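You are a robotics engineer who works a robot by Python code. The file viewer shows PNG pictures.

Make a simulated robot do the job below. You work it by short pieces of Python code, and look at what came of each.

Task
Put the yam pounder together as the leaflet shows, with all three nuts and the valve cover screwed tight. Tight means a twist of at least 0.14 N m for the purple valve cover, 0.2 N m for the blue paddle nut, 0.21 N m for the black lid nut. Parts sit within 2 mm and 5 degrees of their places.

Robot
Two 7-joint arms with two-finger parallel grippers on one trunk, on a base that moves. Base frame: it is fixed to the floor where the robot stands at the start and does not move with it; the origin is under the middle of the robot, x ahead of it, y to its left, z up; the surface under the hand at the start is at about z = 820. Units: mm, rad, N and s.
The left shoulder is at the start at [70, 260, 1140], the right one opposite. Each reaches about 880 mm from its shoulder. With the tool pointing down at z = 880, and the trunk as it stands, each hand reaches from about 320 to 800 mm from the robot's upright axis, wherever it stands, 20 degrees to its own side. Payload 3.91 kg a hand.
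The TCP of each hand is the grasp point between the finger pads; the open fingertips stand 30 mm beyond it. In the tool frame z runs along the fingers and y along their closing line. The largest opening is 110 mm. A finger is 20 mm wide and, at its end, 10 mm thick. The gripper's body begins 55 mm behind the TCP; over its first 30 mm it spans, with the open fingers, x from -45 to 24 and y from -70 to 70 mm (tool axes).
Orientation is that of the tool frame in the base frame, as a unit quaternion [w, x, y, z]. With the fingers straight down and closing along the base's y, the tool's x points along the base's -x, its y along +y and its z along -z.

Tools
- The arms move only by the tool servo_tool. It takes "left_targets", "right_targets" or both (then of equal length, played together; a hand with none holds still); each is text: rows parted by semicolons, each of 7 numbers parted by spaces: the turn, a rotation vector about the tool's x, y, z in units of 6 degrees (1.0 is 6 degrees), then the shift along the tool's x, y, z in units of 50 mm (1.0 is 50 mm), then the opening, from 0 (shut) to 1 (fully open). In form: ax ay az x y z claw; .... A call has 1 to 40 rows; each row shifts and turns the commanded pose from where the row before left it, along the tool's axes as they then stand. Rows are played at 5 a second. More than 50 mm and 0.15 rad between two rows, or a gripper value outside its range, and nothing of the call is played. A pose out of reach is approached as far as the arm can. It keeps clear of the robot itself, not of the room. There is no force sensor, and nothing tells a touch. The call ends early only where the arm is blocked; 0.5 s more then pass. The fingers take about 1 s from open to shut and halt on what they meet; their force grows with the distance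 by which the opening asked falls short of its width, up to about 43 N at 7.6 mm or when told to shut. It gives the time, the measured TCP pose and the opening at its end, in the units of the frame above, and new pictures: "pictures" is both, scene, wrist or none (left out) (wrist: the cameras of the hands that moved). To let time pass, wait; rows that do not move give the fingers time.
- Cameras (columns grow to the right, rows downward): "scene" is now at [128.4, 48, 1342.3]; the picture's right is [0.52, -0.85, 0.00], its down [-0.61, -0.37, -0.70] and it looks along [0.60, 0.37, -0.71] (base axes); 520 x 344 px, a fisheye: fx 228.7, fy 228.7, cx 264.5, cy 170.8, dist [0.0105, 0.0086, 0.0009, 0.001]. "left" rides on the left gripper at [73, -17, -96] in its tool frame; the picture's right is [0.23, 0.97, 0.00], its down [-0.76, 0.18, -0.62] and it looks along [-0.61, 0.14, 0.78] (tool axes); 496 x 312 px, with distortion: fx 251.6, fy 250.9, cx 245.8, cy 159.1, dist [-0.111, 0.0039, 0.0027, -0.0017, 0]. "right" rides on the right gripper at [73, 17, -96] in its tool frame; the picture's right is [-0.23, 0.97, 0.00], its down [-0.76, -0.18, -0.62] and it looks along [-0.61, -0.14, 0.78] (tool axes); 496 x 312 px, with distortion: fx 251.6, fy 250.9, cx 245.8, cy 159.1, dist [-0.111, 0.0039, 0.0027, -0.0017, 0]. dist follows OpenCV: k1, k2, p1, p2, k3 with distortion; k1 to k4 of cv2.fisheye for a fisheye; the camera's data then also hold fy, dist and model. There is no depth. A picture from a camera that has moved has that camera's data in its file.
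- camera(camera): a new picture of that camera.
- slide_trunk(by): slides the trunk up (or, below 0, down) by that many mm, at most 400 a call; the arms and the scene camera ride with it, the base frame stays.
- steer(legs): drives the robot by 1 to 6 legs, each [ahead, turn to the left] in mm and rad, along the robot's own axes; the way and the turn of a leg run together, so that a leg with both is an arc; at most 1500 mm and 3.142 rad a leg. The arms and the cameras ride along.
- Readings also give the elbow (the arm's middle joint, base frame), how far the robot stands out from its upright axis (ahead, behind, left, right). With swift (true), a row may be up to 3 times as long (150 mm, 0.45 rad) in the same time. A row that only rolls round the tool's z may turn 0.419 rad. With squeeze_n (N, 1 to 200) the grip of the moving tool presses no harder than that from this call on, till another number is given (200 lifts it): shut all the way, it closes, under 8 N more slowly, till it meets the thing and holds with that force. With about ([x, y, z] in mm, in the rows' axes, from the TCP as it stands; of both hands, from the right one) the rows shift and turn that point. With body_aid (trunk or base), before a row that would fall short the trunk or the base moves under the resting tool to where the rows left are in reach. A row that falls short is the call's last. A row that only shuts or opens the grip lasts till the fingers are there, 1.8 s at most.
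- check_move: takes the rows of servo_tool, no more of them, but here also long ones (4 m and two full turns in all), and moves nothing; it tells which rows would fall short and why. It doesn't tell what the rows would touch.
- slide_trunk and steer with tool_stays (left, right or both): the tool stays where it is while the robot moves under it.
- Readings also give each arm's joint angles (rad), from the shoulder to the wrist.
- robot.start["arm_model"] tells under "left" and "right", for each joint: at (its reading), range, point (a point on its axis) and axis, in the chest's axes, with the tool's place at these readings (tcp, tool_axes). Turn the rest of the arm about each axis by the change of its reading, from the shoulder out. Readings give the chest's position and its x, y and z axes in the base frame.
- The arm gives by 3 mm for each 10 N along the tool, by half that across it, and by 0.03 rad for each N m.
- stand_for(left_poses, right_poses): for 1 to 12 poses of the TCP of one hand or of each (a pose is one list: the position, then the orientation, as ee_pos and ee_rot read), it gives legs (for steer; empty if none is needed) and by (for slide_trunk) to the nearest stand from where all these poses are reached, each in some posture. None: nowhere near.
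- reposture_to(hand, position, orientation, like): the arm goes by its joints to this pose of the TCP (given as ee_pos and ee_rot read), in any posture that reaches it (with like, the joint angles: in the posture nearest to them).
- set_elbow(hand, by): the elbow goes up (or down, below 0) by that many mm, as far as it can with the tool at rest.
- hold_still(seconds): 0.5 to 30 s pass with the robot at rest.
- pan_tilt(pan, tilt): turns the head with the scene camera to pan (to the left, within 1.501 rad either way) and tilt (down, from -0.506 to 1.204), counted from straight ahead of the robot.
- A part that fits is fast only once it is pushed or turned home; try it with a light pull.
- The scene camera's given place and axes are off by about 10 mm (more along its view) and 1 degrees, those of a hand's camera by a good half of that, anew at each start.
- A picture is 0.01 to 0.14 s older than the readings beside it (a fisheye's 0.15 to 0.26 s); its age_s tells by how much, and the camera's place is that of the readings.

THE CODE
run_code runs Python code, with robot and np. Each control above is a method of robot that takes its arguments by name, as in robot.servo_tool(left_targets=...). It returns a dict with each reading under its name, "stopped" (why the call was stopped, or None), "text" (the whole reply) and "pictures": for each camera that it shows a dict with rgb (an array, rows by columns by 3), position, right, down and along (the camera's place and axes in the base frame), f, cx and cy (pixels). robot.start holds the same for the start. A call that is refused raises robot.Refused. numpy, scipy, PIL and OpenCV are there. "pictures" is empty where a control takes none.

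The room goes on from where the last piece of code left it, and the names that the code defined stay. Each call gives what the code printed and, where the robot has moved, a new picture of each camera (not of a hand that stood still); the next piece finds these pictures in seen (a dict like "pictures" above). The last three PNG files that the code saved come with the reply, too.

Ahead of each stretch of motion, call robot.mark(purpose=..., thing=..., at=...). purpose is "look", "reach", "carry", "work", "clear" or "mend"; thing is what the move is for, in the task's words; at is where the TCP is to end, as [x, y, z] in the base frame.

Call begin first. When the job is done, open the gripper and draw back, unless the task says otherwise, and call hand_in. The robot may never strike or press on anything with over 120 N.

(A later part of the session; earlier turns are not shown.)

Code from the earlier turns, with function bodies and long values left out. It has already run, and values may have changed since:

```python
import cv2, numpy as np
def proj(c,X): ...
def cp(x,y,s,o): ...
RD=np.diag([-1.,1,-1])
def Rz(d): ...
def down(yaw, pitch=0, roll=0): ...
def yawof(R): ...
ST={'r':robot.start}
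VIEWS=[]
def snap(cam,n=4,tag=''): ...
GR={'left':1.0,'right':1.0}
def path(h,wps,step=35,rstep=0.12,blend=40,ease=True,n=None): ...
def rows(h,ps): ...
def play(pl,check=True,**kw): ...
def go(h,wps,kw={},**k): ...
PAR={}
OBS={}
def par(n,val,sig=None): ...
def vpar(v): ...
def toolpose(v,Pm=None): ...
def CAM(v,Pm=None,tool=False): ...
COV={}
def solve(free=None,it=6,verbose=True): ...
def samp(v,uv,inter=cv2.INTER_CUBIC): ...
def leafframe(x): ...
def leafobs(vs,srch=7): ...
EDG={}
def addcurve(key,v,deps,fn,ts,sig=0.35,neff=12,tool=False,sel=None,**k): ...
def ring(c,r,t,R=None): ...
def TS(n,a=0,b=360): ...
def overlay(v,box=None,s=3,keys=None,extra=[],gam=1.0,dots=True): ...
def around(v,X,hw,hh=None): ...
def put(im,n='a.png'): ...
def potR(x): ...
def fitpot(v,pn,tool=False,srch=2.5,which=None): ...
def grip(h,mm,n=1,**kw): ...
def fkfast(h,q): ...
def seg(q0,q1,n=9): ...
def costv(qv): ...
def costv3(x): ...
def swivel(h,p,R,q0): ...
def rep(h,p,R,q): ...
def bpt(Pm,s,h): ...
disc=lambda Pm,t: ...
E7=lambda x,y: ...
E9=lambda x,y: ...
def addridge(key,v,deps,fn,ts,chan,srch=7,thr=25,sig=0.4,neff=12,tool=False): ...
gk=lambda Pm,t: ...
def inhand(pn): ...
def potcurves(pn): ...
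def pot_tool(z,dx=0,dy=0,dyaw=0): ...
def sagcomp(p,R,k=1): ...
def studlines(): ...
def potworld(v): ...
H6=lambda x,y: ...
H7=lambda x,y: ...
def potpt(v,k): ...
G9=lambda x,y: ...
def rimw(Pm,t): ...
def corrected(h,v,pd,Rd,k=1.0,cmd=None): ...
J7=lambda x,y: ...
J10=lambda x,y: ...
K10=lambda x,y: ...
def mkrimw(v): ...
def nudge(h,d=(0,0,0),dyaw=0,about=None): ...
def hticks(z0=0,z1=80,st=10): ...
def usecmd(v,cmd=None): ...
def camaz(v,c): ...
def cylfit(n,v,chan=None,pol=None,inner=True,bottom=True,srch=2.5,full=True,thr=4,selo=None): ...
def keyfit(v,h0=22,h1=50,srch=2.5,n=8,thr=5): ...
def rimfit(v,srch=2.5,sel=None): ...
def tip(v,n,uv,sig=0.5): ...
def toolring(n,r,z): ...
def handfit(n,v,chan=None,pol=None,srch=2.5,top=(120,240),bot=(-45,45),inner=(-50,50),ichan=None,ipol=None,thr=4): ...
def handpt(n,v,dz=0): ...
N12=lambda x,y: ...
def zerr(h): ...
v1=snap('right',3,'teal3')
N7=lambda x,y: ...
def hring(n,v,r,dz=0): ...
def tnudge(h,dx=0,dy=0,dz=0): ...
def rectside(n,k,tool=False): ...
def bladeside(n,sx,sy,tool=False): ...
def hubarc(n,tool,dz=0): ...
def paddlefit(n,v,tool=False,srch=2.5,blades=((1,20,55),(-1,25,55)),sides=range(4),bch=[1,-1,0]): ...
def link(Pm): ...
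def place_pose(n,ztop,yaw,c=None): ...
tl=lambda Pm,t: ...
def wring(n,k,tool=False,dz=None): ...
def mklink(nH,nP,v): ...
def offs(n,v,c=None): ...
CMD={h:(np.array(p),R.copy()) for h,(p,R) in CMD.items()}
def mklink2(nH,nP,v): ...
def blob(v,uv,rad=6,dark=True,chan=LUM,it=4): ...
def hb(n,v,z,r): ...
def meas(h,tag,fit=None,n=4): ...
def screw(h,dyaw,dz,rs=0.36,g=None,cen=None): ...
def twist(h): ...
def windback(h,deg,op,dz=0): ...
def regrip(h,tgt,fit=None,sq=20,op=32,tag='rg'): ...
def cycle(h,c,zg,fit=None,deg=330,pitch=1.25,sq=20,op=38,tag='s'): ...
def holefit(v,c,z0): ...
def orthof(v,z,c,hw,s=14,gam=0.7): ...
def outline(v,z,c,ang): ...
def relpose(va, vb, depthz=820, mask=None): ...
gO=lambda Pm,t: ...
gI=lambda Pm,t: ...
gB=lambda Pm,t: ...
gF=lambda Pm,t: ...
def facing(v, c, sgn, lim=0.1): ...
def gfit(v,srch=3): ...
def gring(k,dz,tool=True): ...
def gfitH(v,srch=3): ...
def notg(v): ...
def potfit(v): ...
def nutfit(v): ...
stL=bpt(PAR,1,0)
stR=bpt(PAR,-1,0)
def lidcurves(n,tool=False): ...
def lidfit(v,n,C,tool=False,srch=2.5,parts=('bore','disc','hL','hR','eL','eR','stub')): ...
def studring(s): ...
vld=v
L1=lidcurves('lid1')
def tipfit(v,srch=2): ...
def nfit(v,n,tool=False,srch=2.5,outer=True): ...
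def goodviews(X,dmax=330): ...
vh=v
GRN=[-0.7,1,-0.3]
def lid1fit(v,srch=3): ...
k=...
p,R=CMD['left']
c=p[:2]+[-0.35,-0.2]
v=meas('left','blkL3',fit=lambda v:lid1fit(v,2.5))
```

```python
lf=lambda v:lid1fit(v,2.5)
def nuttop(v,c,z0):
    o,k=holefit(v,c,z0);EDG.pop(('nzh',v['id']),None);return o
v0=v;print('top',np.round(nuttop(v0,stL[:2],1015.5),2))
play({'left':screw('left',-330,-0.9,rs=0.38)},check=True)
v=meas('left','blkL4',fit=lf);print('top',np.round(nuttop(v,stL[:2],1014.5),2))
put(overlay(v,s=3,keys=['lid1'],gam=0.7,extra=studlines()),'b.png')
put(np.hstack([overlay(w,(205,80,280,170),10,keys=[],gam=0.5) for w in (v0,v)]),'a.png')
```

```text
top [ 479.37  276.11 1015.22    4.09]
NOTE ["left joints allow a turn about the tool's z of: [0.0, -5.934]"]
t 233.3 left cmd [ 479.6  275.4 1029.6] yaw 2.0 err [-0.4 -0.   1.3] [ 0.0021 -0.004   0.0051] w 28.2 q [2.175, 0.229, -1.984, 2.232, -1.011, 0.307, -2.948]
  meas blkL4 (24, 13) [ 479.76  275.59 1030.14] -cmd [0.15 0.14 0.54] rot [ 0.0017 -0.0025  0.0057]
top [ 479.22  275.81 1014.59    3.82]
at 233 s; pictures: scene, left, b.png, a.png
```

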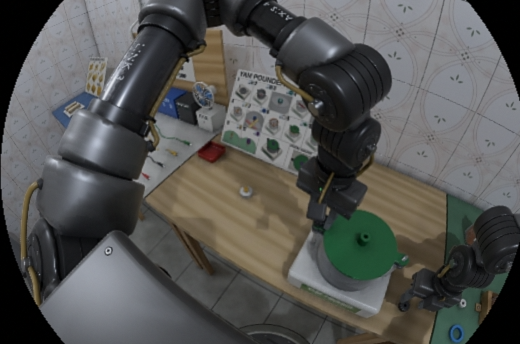

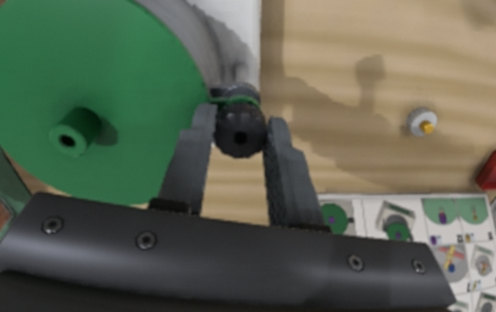

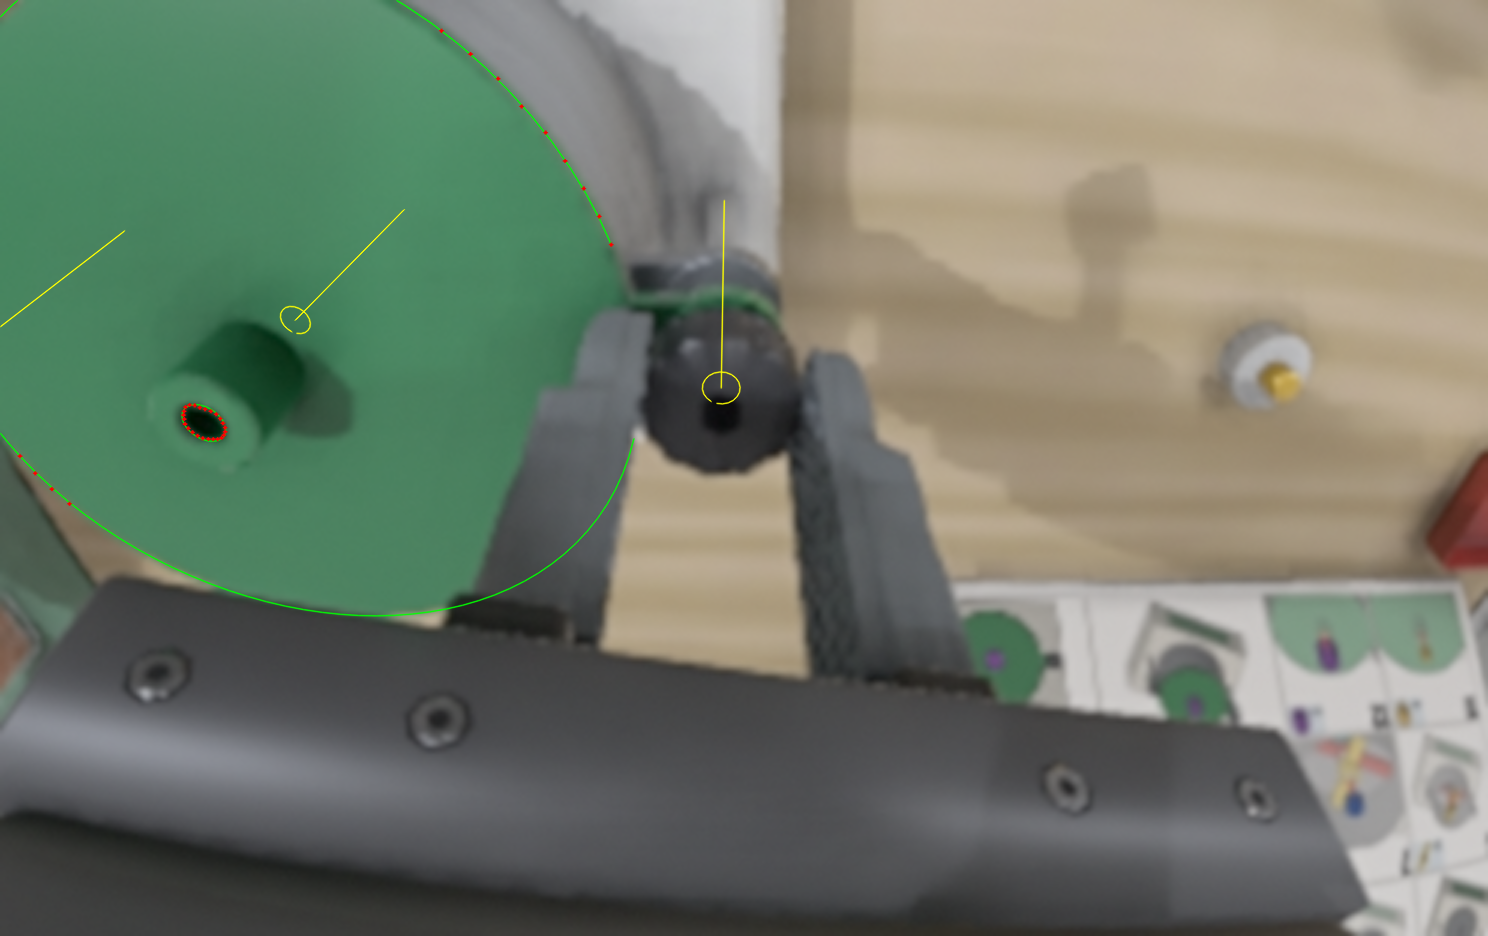

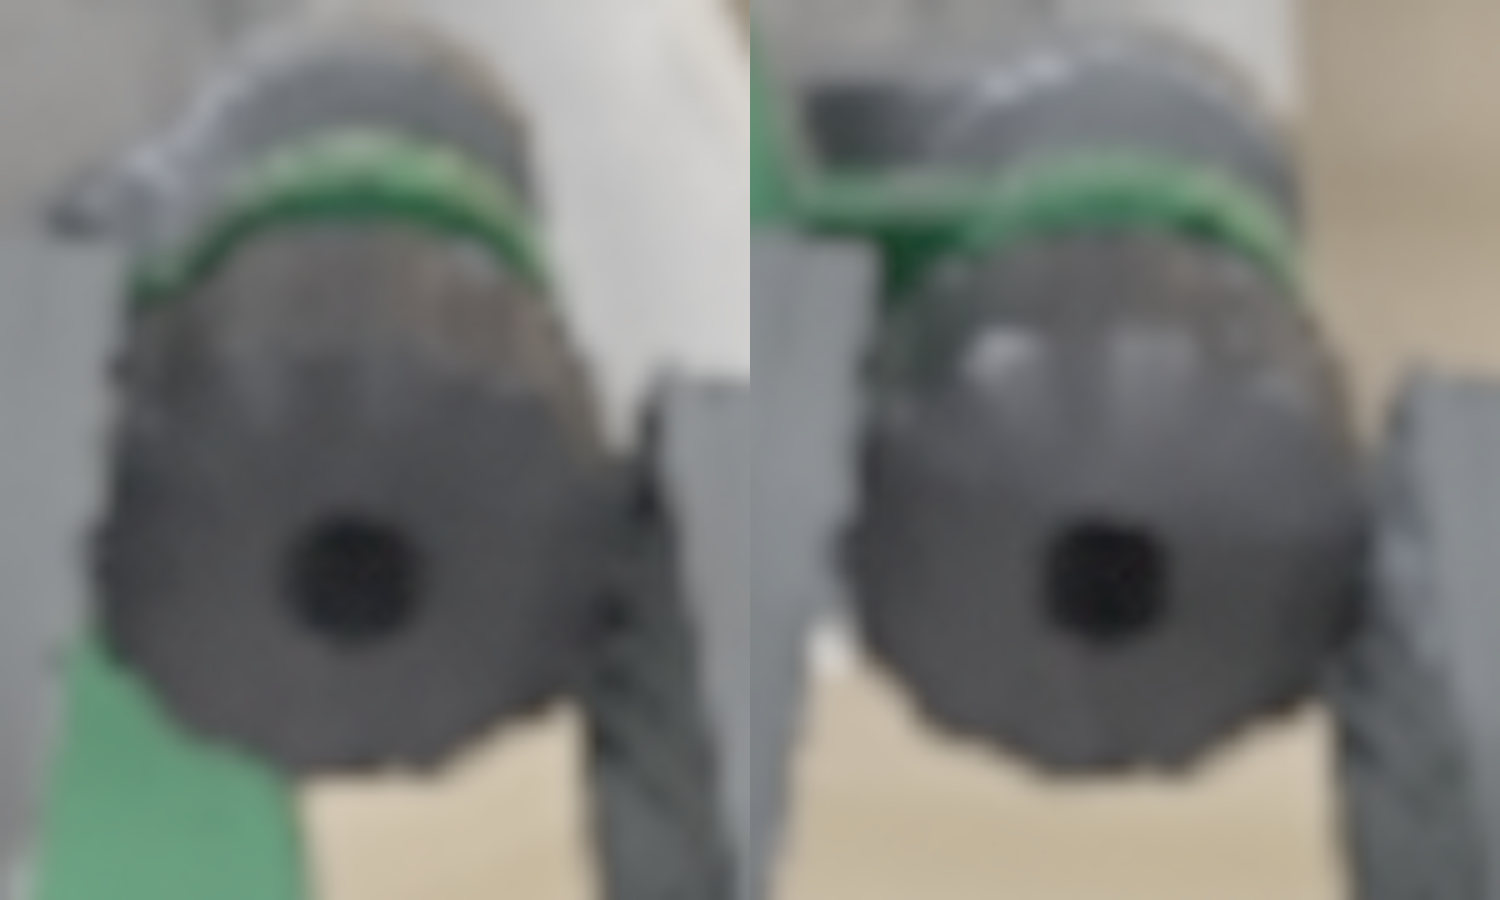

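```python
import io,contextlib
def cyc(h,c,zg,fit,deg=330,back=330,pitch=1.25,sq=20,op=42,tag='s',z0=None):
    with contextlib.redirect_stdout(io.StringIO()) as f:
        r=windback(h,back,op,dz=zg-CMD[h][0][2]);s1=r['stopped']
        v0=regrip(h,[c[0],c[1],zg],fit,sq=sq,op=op-6,tag=tag);vo=VIEWS[v0['id']-1]
        r=play({h:screw(h,-deg,-pitch*deg/360,rs=0.38)},check=True)
        v=meas(h,tag+'e',fit)
    t=[nuttop(w,c,z0 if z0 else toolpose(w)[0][2]-16.5)[2] for w in(vo,v0,v)]
    print(tag,'stopped',s1,r['stopped'],'hand z',[round(toolpose(w)[0][2],2) for w in(vo,v0,v)],'xy',np.round(toolpose(vo)[0][:2]-c[:2],1),np.round(toolpose(v)[0][:2]-c[:2],1),'top',np.round(t,2),'w',v0['r'][h+'_width'],r[h+'_width'],'twist %.4f'%twist(h),'j7',r[h+'_joint angles'][6],'t',r['clock'])
    return v0,v,t
cL=np.array([479.45,275.55]);ims=[];top=1014.3
for i in range(3):
    v0,v,t=cyc('left',cL,max(top+16,1027.8),lf,back=333 if i==0 else 330,tag='bl%d'%i,z0=top-0.5)
    ims.append(np.hstack([overlay(w,(205,85,280,170),6,keys=[],gam=0.5) for w in (v0,v)]));top-=1.15
    if twist('left')>0.016: break
put(np.vstack(ims),'a.png')
```

```text
bl0 stopped None None hand z [np.float64(1027.62), np.float64(1030.53), np.float64(1028.87)] xy [0.  0.5] [ 0.4 -0.2] top [1013.67 1013.25 1012.29] w 28.4 28.6 twist -0.0012 j7 -2.902 t 242.7
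bl1 stopped None None hand z [np.float64(1028.13), np.float64(1029.35), np.float64(1027.9)] xy [-0.5  0.1] [ 0.6 -0.1] top [1011.94 1012.02 1011.35] w 28.6 28.6 twist -0.0052 j7 -2.906 t 252.1
bl2 stopped None None hand z [np.float64(1028.47), np.float64(1027.83), np.float64(1026.48)] xy [ 0.2 -0.3] [ 0.7 -0. ] top [1011.52 1011.17 1010.45] w 28.6 28.4 twist -0.0072 j7 -2.906 t 261.6
at 262 s; pictures: scene, left, a.png
```

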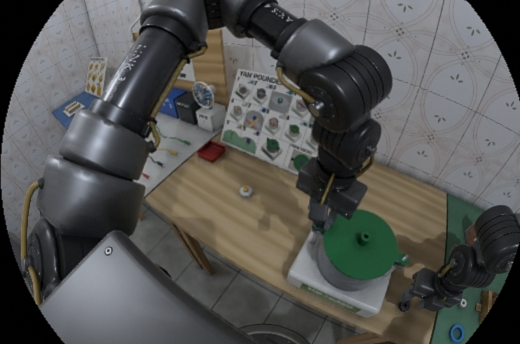

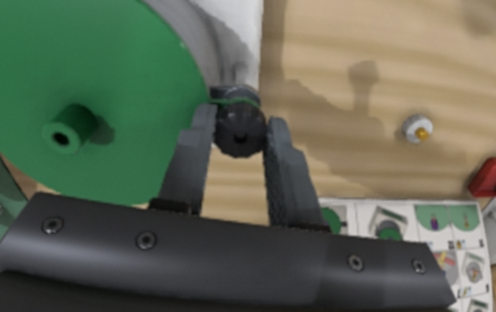

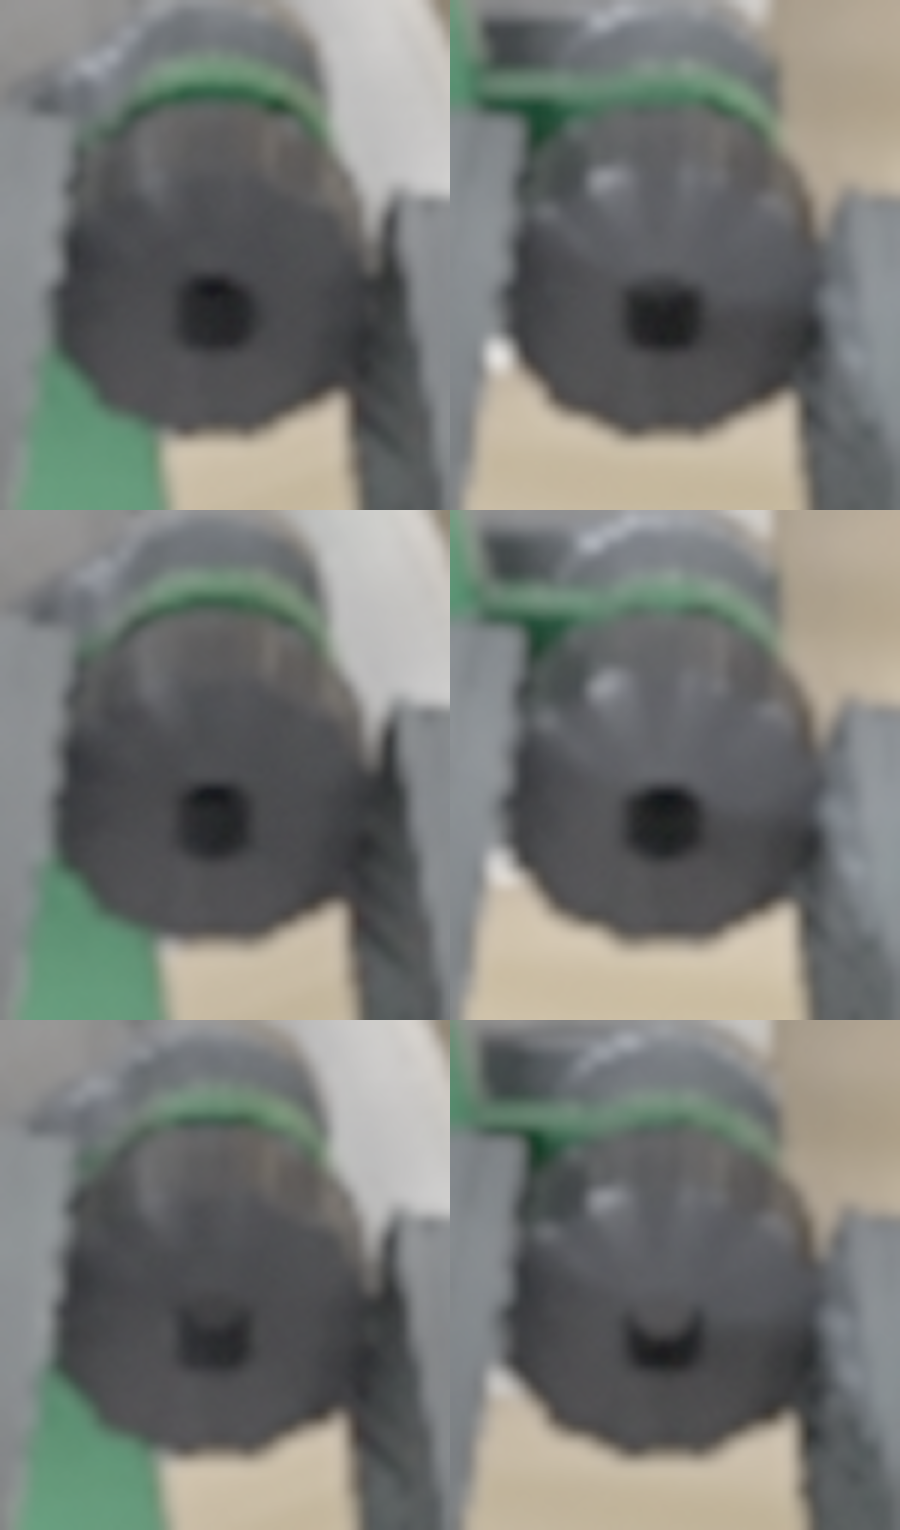

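```python
def ribphase(v,C0,R0=14.2,nr=12,span=48):
    # phase (deg, world azimuth mod 360/nr) of the ribs on the arc away from the camera
    c=CAM(v);d=C0[:2]-c['position'][:2];a0=np.arctan2(d[1],d[0]);A_=a0+np.radians(np.arange(-span,span+1,1.5));r=np.arange(R0-3,R0+3,0.05);o=[]
    for a in A_:
        X=np.stack([C0[0]+r*np.cos(a),C0[1]+r*np.sin(a),np.full_like(r,C0[2])],1);pr=samp(v,proj(c,X)[None])[0];b=np.linalg.norm(pr-pr[:10].mean(0),axis=1)
        o.append(r[np.argmax(b>0.5*b[-10:].mean())])
    o=np.array(o);x=A_-a0;M=np.stack([np.ones_like(x),x,x*x,np.cos(nr*A_),np.sin(nr*A_)],1);k=np.linalg.lstsq(M,o,rcond=None)[0]
    return np.degrees(np.arctan2(k[4],k[3]))/nr%(360/nr),np.hypot(k[3],k[4])
def status(h,c,fit,tag,z0,R0=14.2,nr=12):
    with contextlib.redirect_stdout(io.StringIO()): v=meas(h,tag,fit)
    o=nuttop(v,c,z0);ph,am=ribphase(v,o[:3],R0,nr);y=yawof(toolpose(v)[1])
    print(tag,'yaw %.1f hand z %.2f top %.2f rib-in-hand %.1f (amp %.2f) twist %.4f w %.1f j7 %.3f'%(y,toolpose(v)[0][2],o[2],(ph-y)%(360/nr),am,twist(h),v['r'][h+'_width'],v['r'][h+'_joint angles'][6]));return v
def quiet(f,*a,**k):
    with contextlib.redirect_stdout(io.StringIO()): r=f(*a,**k)
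    if isinstance(r,dict) and r.get('stopped'): print('STOPPED',r['stopped'])
    return r
for w in VIEWS[-9:]:
    o=nuttop(w,cL,1011.5);ph,am=ribphase(w,o[:3]);print(w['tag'],round((ph-yawof(toolpose(w)[1]))%30,1),round(am,2))
quiet(windback,'left',330,42,dz=1027.5-CMD['left'][0][2])
v0=quiet(regrip,'left',[cL[0],cL[1],1027.5],lf,sq=30,op=36,tag='bl3');status('left',cL,lf,'a',1010.3)
quiet(play,{'left':screw('left',-150,-0.5,rs=0.38)});v=status('left',cL,lf,'b',1009.8)
put(np.hstack([overlay(w,(205,85,280,170),9,keys=[],gam=0.5) for w in (v0,v)]),'a.png')
```

```text
bl0o 29.4 0.33
bl0c 29.2 0.24
bl0e 28.4 0.33
bl1o 29.3 0.32
bl1c 0.6 0.18
bl1e 29.1 0.33
bl2o 0.6 0.17
bl2c 29.4 0.27
bl2e 28.4 0.37
a yaw -25.2 hand z 1028.06 top 1012.20 rib-in-hand 2.6 (amp 0.14) twist -0.0051 w 28.2 j7 2.852
b yaw -175.4 hand z 1025.58 top 1009.92 rib-in-hand 3.3 (amp 0.39) twist -0.0072 w 28.2 j7 0.232
at 269 s; pictures: scene, left, a.png
```

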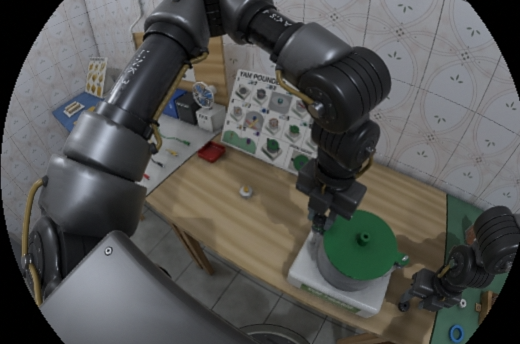

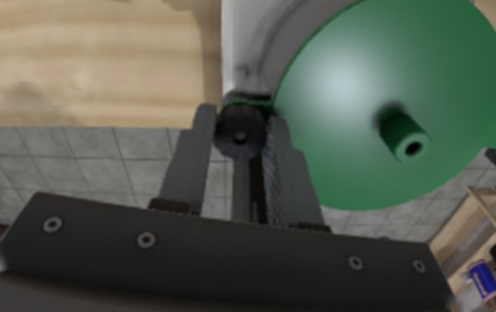

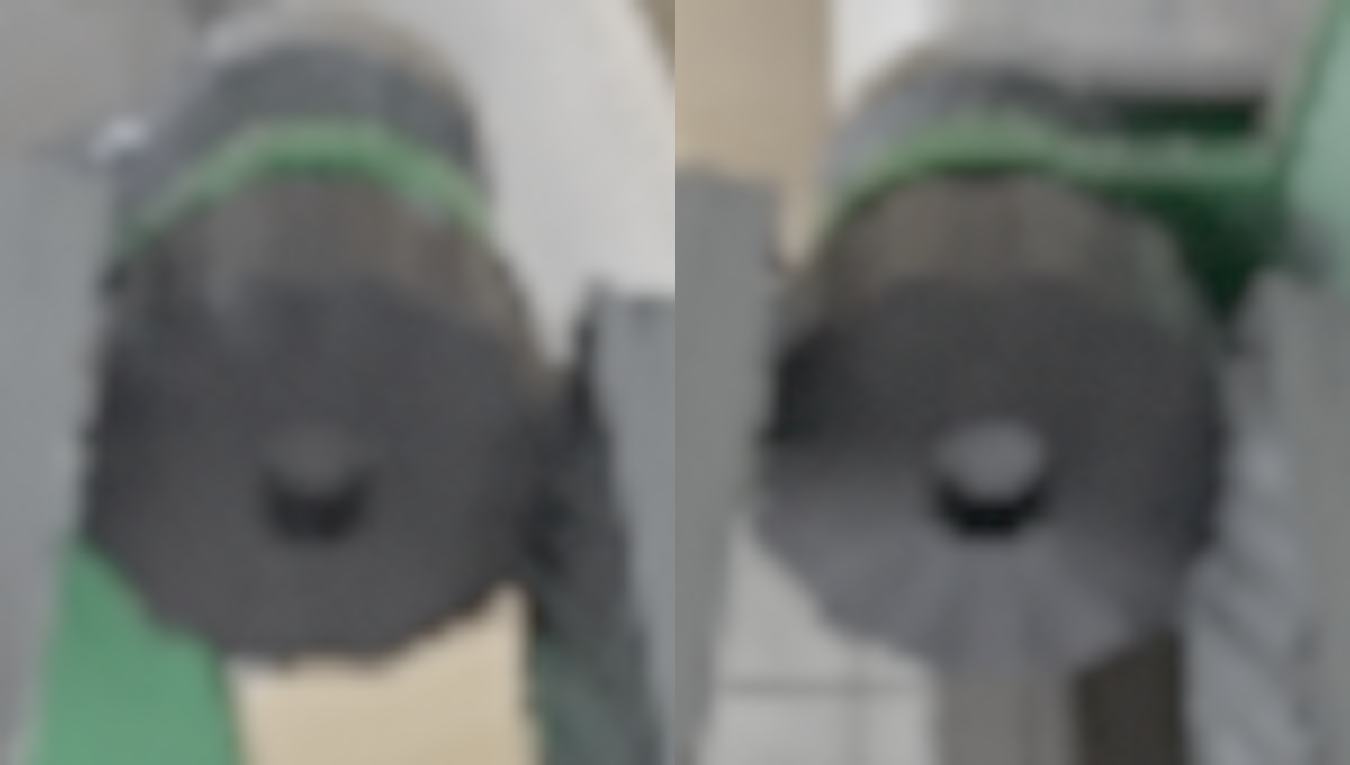

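```python
def slowturn(h,deg,dz):
    p,R=CMD[h];w=np.array([1,1,0.6,0.25,0.1]) if abs(deg)>30 else np.array([1,0.5,0.2]);ss=np.cumsum(w)/w.sum()
    return quiet(play,{h:[(p+[0,0,dz*s],Rz(deg*s)@R,GR[h]) for s in ss]},check=False)
ims=[];tw0=twist('left')
for i in range(4):
    slowturn('left',-45,-0.1);v=status('left',cL,lf,'c%d'%i,1009.6);ims.append(overlay(v,(205,85,280,170),5,keys=[],gam=0.5))
    if twist('left')>tw0+0.012: break
put(np.hstack(ims),'a.png')
```

```text
c0 yaw 139.5 hand z 1026.24 top 1009.65 rib-in-hand 29.7 (amp 0.36) twist -0.0105 w 28.2 j7 -0.553
c1 yaw 94.6 hand z 1024.91 top 1009.37 rib-in-hand 29.1 (amp 0.37) twist -0.0066 w 28.2 j7 -1.337
c2 yaw 49.5 hand z 1024.18 top 1008.08 rib-in-hand 28.1 (amp 0.31) twist -0.0098 w 28.2 j7 -2.122
c3 yaw 4.6 hand z 1027.91 top 1010.65 rib-in-hand 29.5 (amp 0.33) twist -0.0092 w 28.2 j7 -2.906
at 274 s; pictures: scene, left, a.png
```

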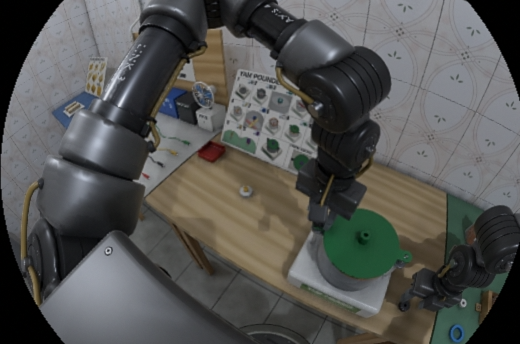

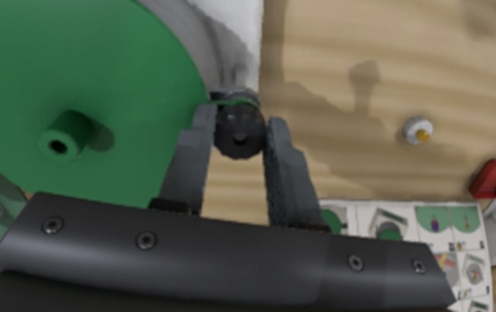

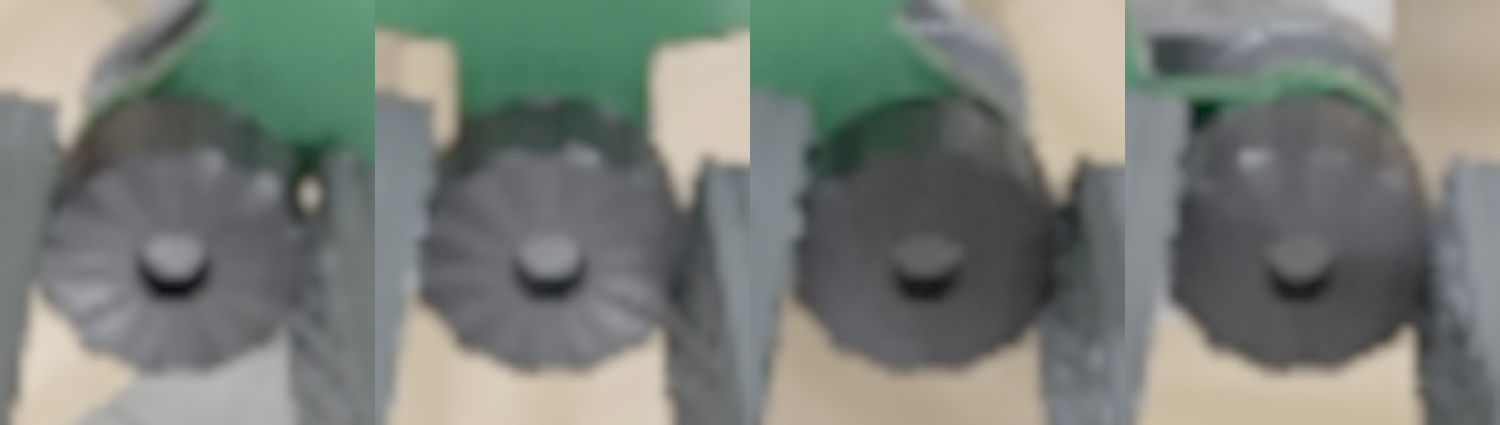

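```python
v=VIEWS[-1];print(v['tag'])
s_=snap('scene',6,'tilt');put(np.hstack([overlay(VIEWS[111],(300,190,430,310),6,gam=0.8),overlay(s_,(300,190,430,310),6,gam=0.8)]),'b.png')
vb=[w for w in VIEWS if w['tag']=='bl2e'][0]
put(np.hstack([overlay(w,(0,0,280,220),2.7,keys=[],gam=0.7) for w in (vb,v)]),'a.png')
r_=snap('right',4,'tiltR');put(overlay(r_,s=2,keys=[],gam=0.7),'c.png')
```

```text
c3
at 274 s; pictures: b.png, a.png, c.png
```

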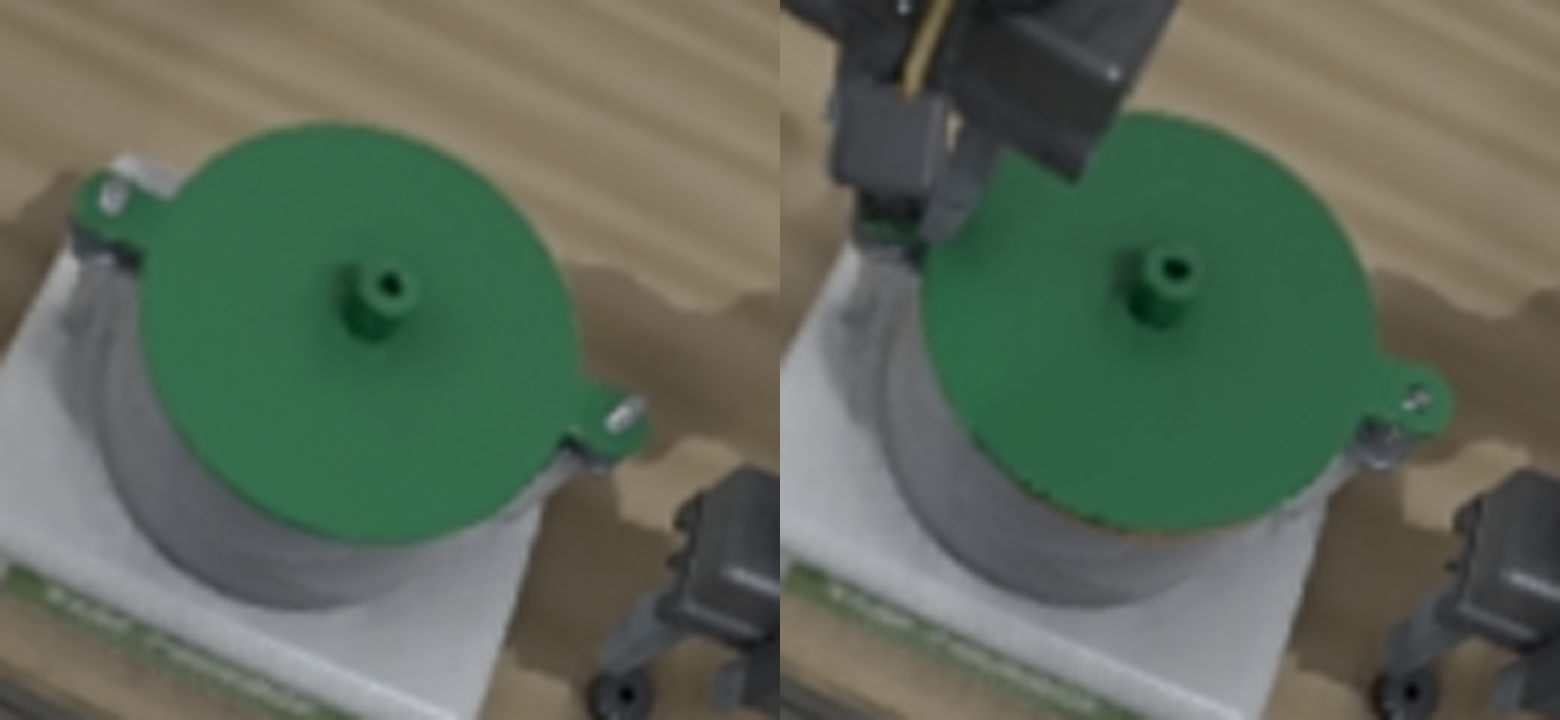

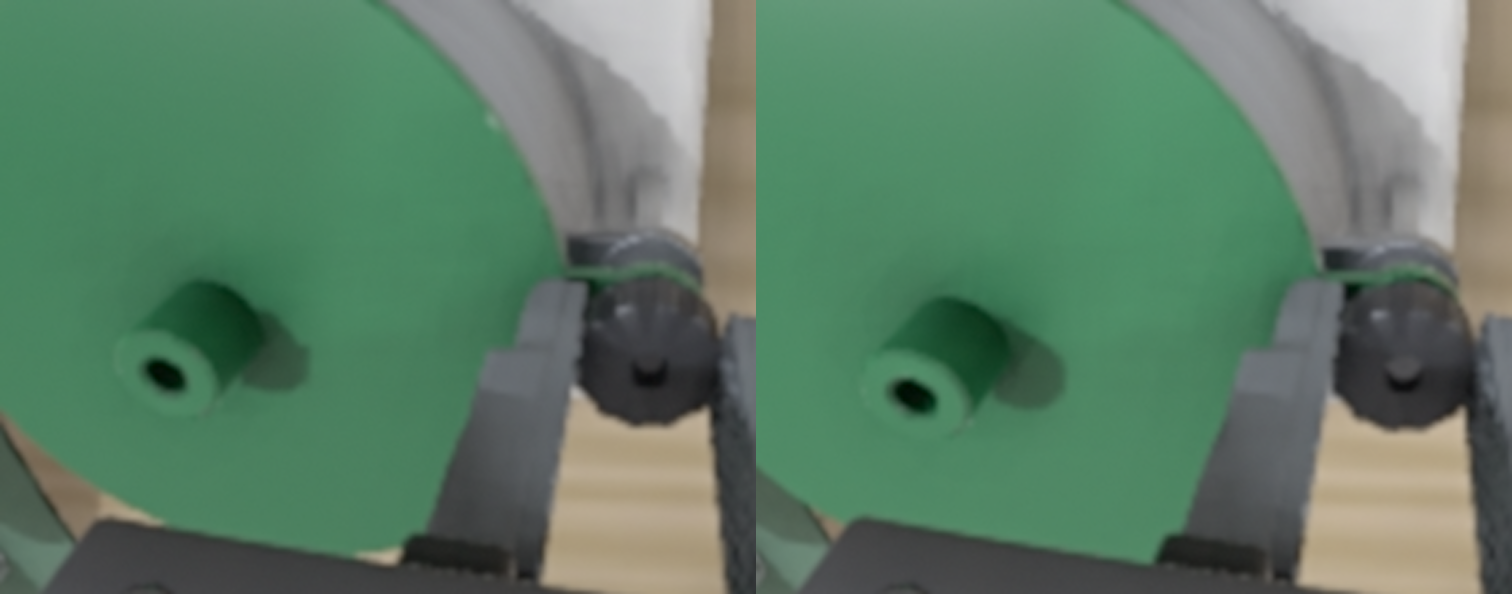

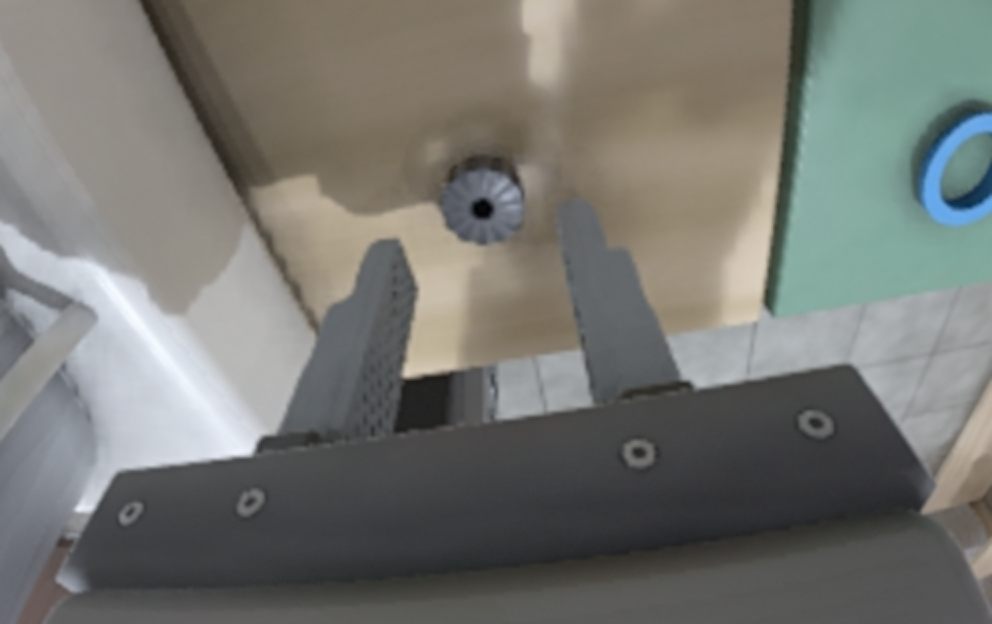

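```python
robot.mark(purpose='mend',thing='black lid nut',at=[479.5,275.5,1027])
slowturn('left',90,0.3)
s1=snap('scene',6,'t1');v1=snap('left',4,'t1');usecmd(v1)
put(np.hstack([overlay(w,(300,190,430,310),4,gam=0.8) for w in (VIEWS[111],s_,s1)]),'b.png')
print(twist('left'),zerr('left'))
```

```text
Traceback (most recent call last):
  File "code146", line 2, in <module>
    slowturn('left',90,0.3)
    ~~~~~~~~^^^^^^^^^^^^^^^
  File "code144", line 3, in slowturn
    return quiet(play,{h:[(p+[0,0,dz*s],Rz(deg*s)@R,GR[h]) for s in ss]},check=False)
  File "code143", line 14, in quiet
    with contextlib.redirect_stdout(io.StringIO()): r=f(*a,**k)
                                                      ~^^^^^^^^
  File "code16", line 40, in play
    r=upd(robot.servo_tool(**a,**kw))
          ~~~~~~~~~~~~~~~~^^^^^^^^^^
Refused: row 1 steps farther than a row can; nothing moved
at 274 s; pictures: scene
```

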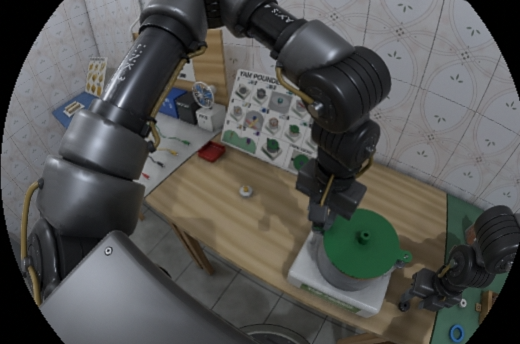

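```python
play({'left':screw('left',90,0.3,rs=0.25)},check=False)
s1=snap('scene',6,'t1');v1=snap('left',4,'t1');usecmd(v1)
put(np.hstack([overlay(w,(300,190,430,310),4,gam=0.8) for w in (VIEWS[111],s_,s1)]),'b.png')
```

```text
NOTE ["left joints allow a turn about the tool's z of: [1.571, -4.363]"]
t 276.6 left cmd [ 479.4  275.6 1026.9] yaw 95.0 err [ 0.4 -0.4  0.1] [-0.0029  0.0027 -0.0109] w 28.2 q [2.136, 0.239, -1.944, 2.231, -1.056, 0.3, -1.34]
at 277 s; pictures: scene, left, b.png
```

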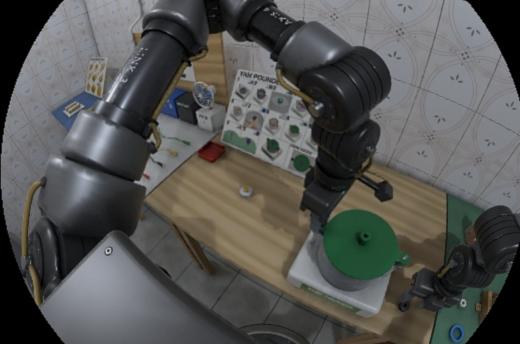

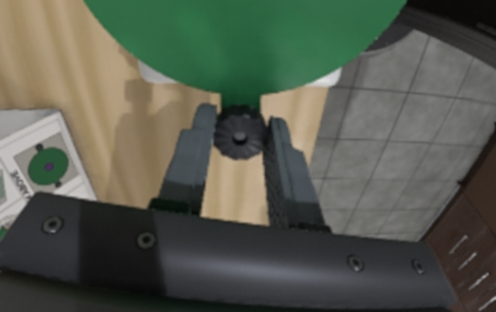

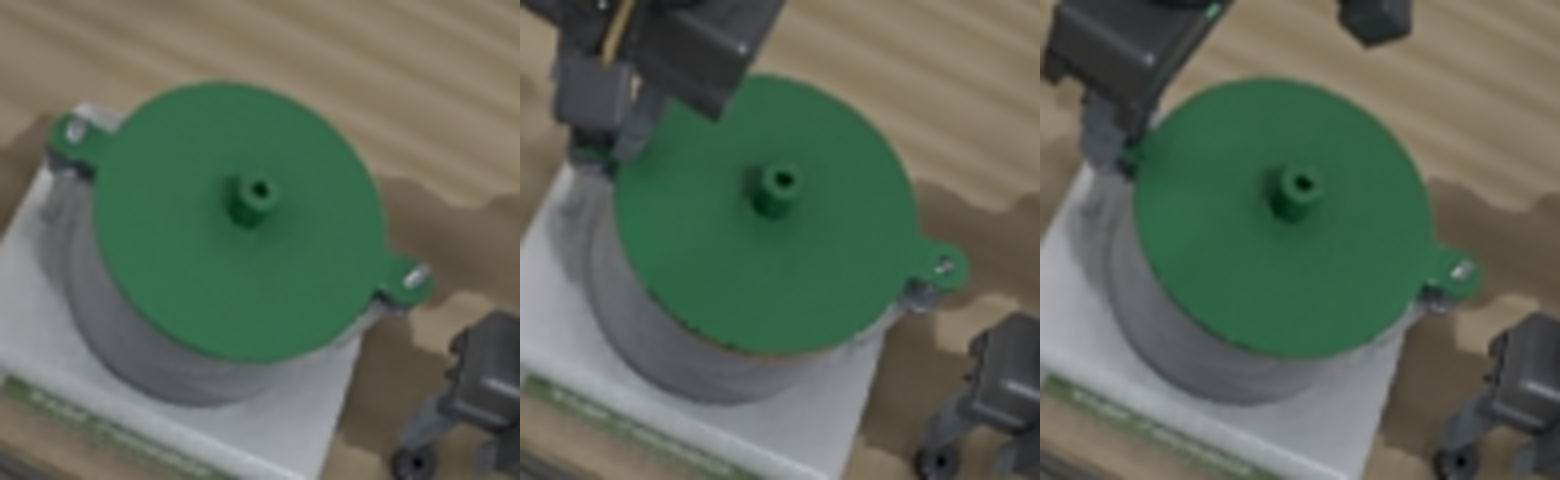

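```python
play({'left':screw('left',90,0.3,rs=0.25)},check=False)
s2=snap('scene',6,'t2');v2=snap('left',4,'t2');usecmd(v2)
put(np.hstack([overlay(w,(370,235,420,285),10,gam=0.8) for w in (VIEWS[111],s1,s2)]),'b.png')
vb=[w for w in VIEWS if w['tag']=='b'][0]
put(np.hstack([overlay(w,(200,0,496,220),2.6,keys=[],gam=0.7,extra=[L1[k](PAR,TS(60)) for k in('bore','disc')]) for w in (vb,v2)]),'a.png')
```

```text
NOTE ["left joints allow a turn about the tool's z of: [3.142, -2.793]"]
t 278.6 left cmd [ 479.4  275.6 1027.2] yaw -175.0 err [-0.6 -0.1  0.2] [-0.002  -0.0001 -0.0012] w 28.2 q [2.122, 0.243, -1.929, 2.232, -1.075, 0.293, 0.243]
at 279 s; pictures: scene, left, b.png, a.png
```

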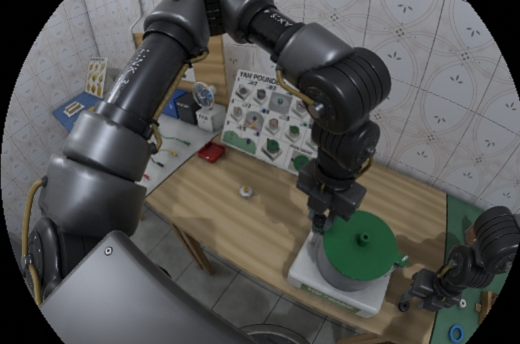

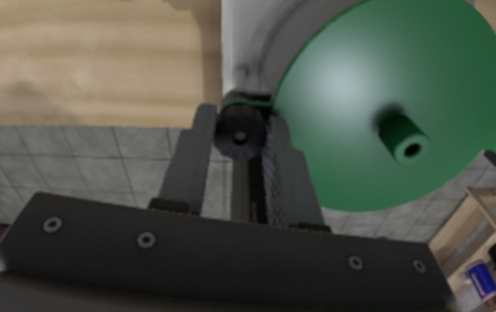

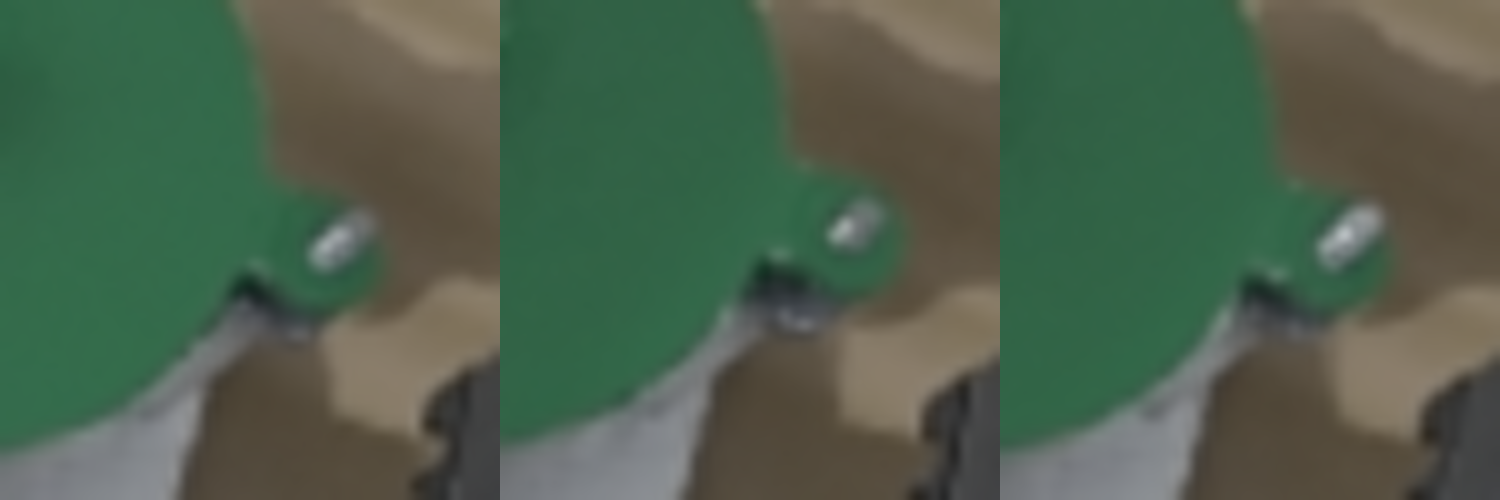

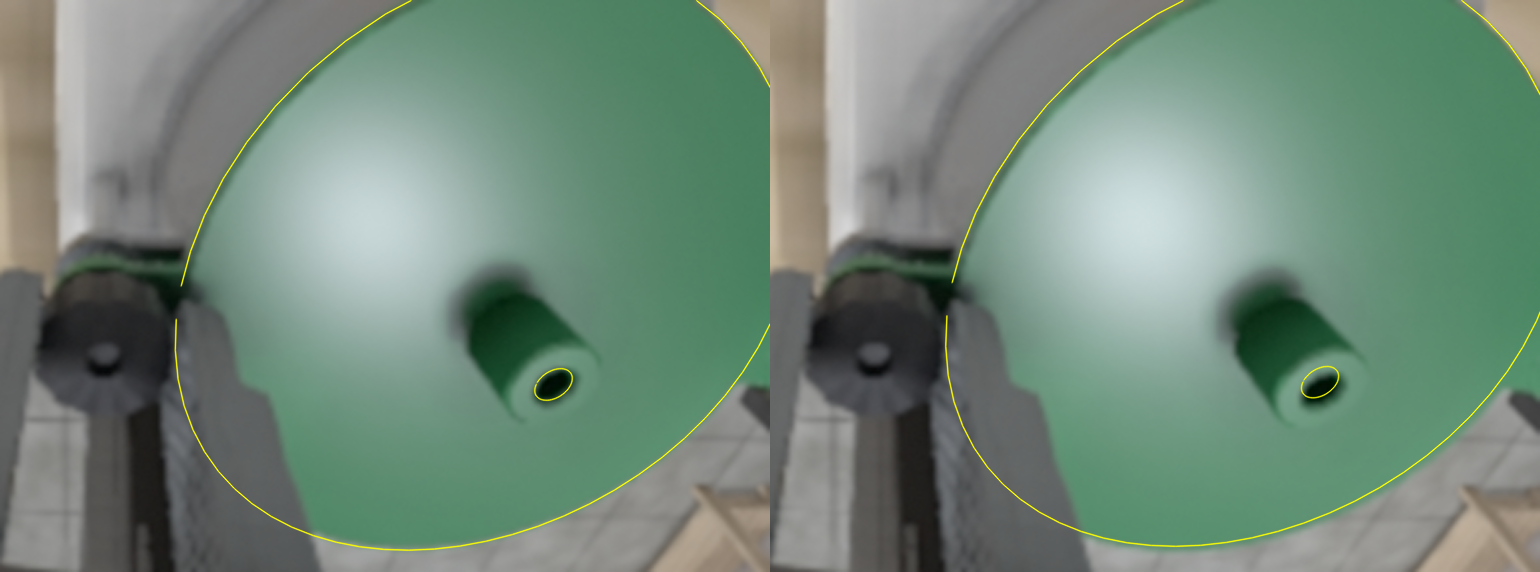

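```python
v=snap('right',4,'blkRpre2');usecmd(v)
for it in range(2): nfit(v,'nR');solve(free=[vpar(v)],verbose=False)
d=toolpose(v)[0]-CMD['right'][0];print(d)
robot.mark(purpose='reach',thing='black lid nut',at=[533.3,-17,853.5])
go('right',[(np.array([533.26,-17.02,853.6])-0.7*d,down(195.5),44)],step=14)
grip('right',0,squeeze_n=20)
v=snap('right',4,'blkRgrip');usecmd(v);vRg=v
p0,R0=toolpose(v);c0=RD@(R0.T@(PAR['nR'][:3]-p0));print(c0)
par('nRH',[c0[0],0,c0[2],14.15,3.85],[0.8,0.5,0.8,0.15,0.15])
for it in range(3): k=nfit(v,'nRH',tool=True);solve(free=['nRH'],verbose=False)
print(k,np.round(PAR['nRH'],2),np.round(COV['nRH'],2))
put(overlay(v,(190,80,300,180),9,keys=['nRH'],gam=0.6),'a.png')
```

```text
[ 1.68583554 -0.13183416 -1.24772671]
NOTE ["right joints allow a turn about the tool's z of: [2.793, -3.142]"]
t 280.2 right cmd [532.1 -16.9 854.5] yaw -164.5 err [ 1.5  0.1 -0.2] [-0.0025  0.0037  0.0022] w 44.2 q [1.642, 0.466, -2.044, 2.271, -1.183, -0.225, 0.141]
NOTE ["right joints allow a turn about the tool's z of: [2.793, -3.142]"]
t 281.6 right cmd [532.1 -16.9 854.5] yaw -164.5 err [ 1.3 -0.2  0. ] [0.     0.     0.0022] w 29.2 q [1.642, 0.468, -2.042, 2.274, -1.185, -0.229, 0.143]
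[ -0.29653895   0.26169043 -16.65470132]
(24, 13) [ -0.27   0.06 -16.32  14.17   4.11] [0.41 0.13 0.6  0.11 0.07]
at 282 s; pictures: scene, right, a.png
```

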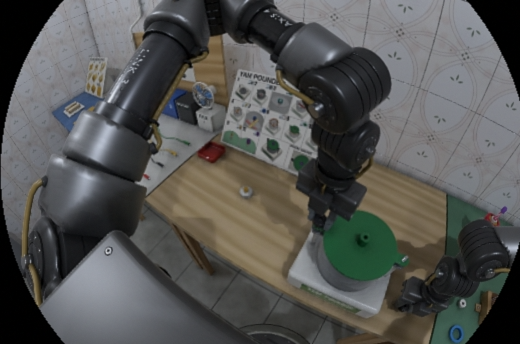

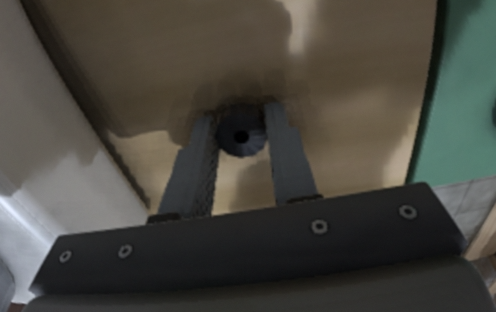

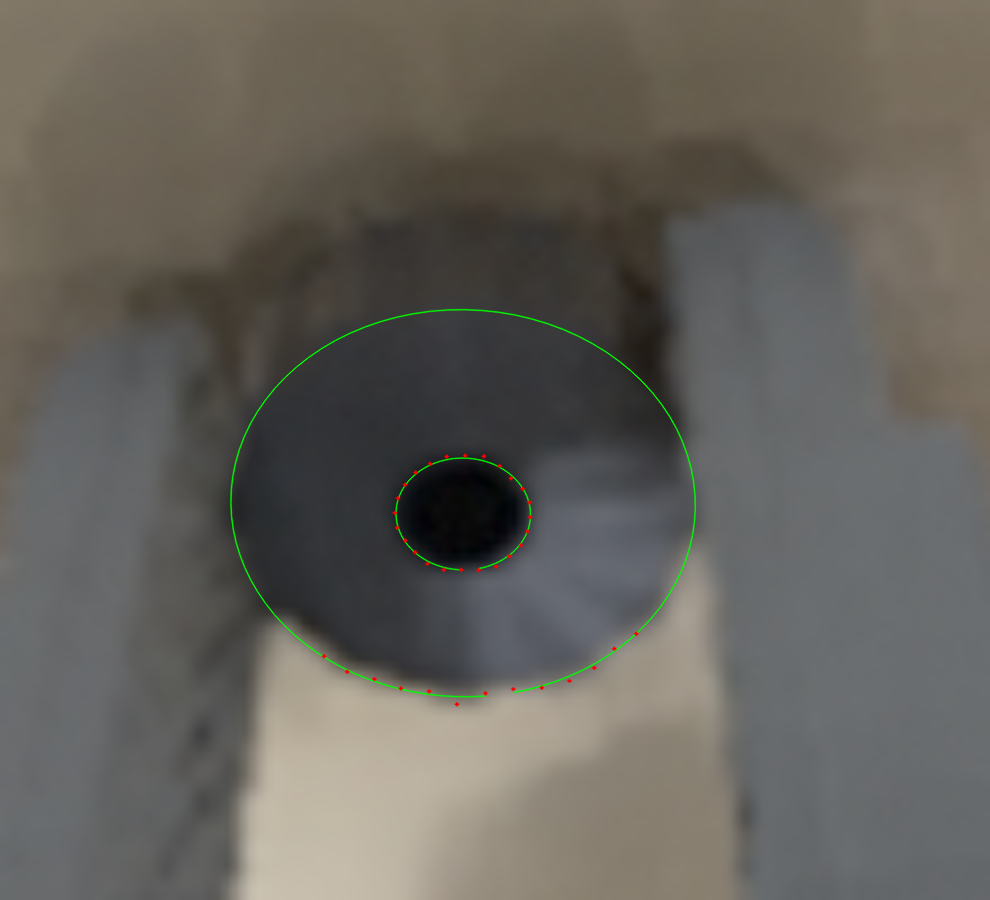

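```python
pp,Rp=place_pose('nRH',1005.9+16.8,17,c=stR[:2]);print(pp)
wps=[([533,-18,930],down(197),0),([536,-22,1060],down(290),0),(np.r_[pp[:2],1094],Rp,0),(np.r_[pp[:2],1076],Rp,0)]
pl=path('right',wps,blend=45,rstep=0.14)
for q in pl: print(np.round(q[0]),round(yawof(q[1])),end=' | ')
print(robot.check_move(right_targets=rows('right',pl))['text'])
pl2=pl[4::5]+[pl[-1]]+[(np.r_[pp[:2],1027],Rp,0)]+[(np.r_[pp[:2],1027],down(17-a),0) for a in range(20,331,20)]
print(robot.check_move(right_targets=rows('right',pl2))['text'])
print(ST['r']['left_elbow'],ST['r']['right_elbow'])
```

```text
[ 531.78981919   87.07063877 1039.02454403]
[532. -17. 871.] -164 | [533. -18. 904.] -164 | [533. -18. 932.] -161 | [533. -18. 943.] -154 | [534. -19. 953.] -146 | [534. -19. 964.] -139 | [534. -19. 975.] -131 | [534. -20. 985.] -124 | [535. -20. 996.] -116 | [ 535.  -20. 1006.] -108 | [ 535.  -21. 1017.] -101 | [ 535.  -20. 1027.] -93 | [ 535.  -18. 1036.] -86 | [ 535.  -15. 1044.] -78 | [ 535.  -11. 1052.] -71 | [ 535.   -6. 1058.] -63 | [ 535.   -0. 1063.] -55 | [ 535.    7. 1068.] -48 | [ 535.   16. 1072.] -40 | [ 534.   25. 1075.] -33 | [ 534.   34. 1078.] -25 | [ 533.   44. 1081.] -17 | [ 533.   53. 1083.] -10 | [ 533.   63. 1086.] -2 | [ 532.   72. 1089.] 5 | [ 532.   81. 1092.] 13 | [ 532.   87. 1087.] 17 | [ 532.   87. 1076.] 17 | every row is in reach
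every row is in reach
[429.9, 490.2, 1388.5] [624.6, -213.3, 1212.3]
at 282 s; pictures: scene
```

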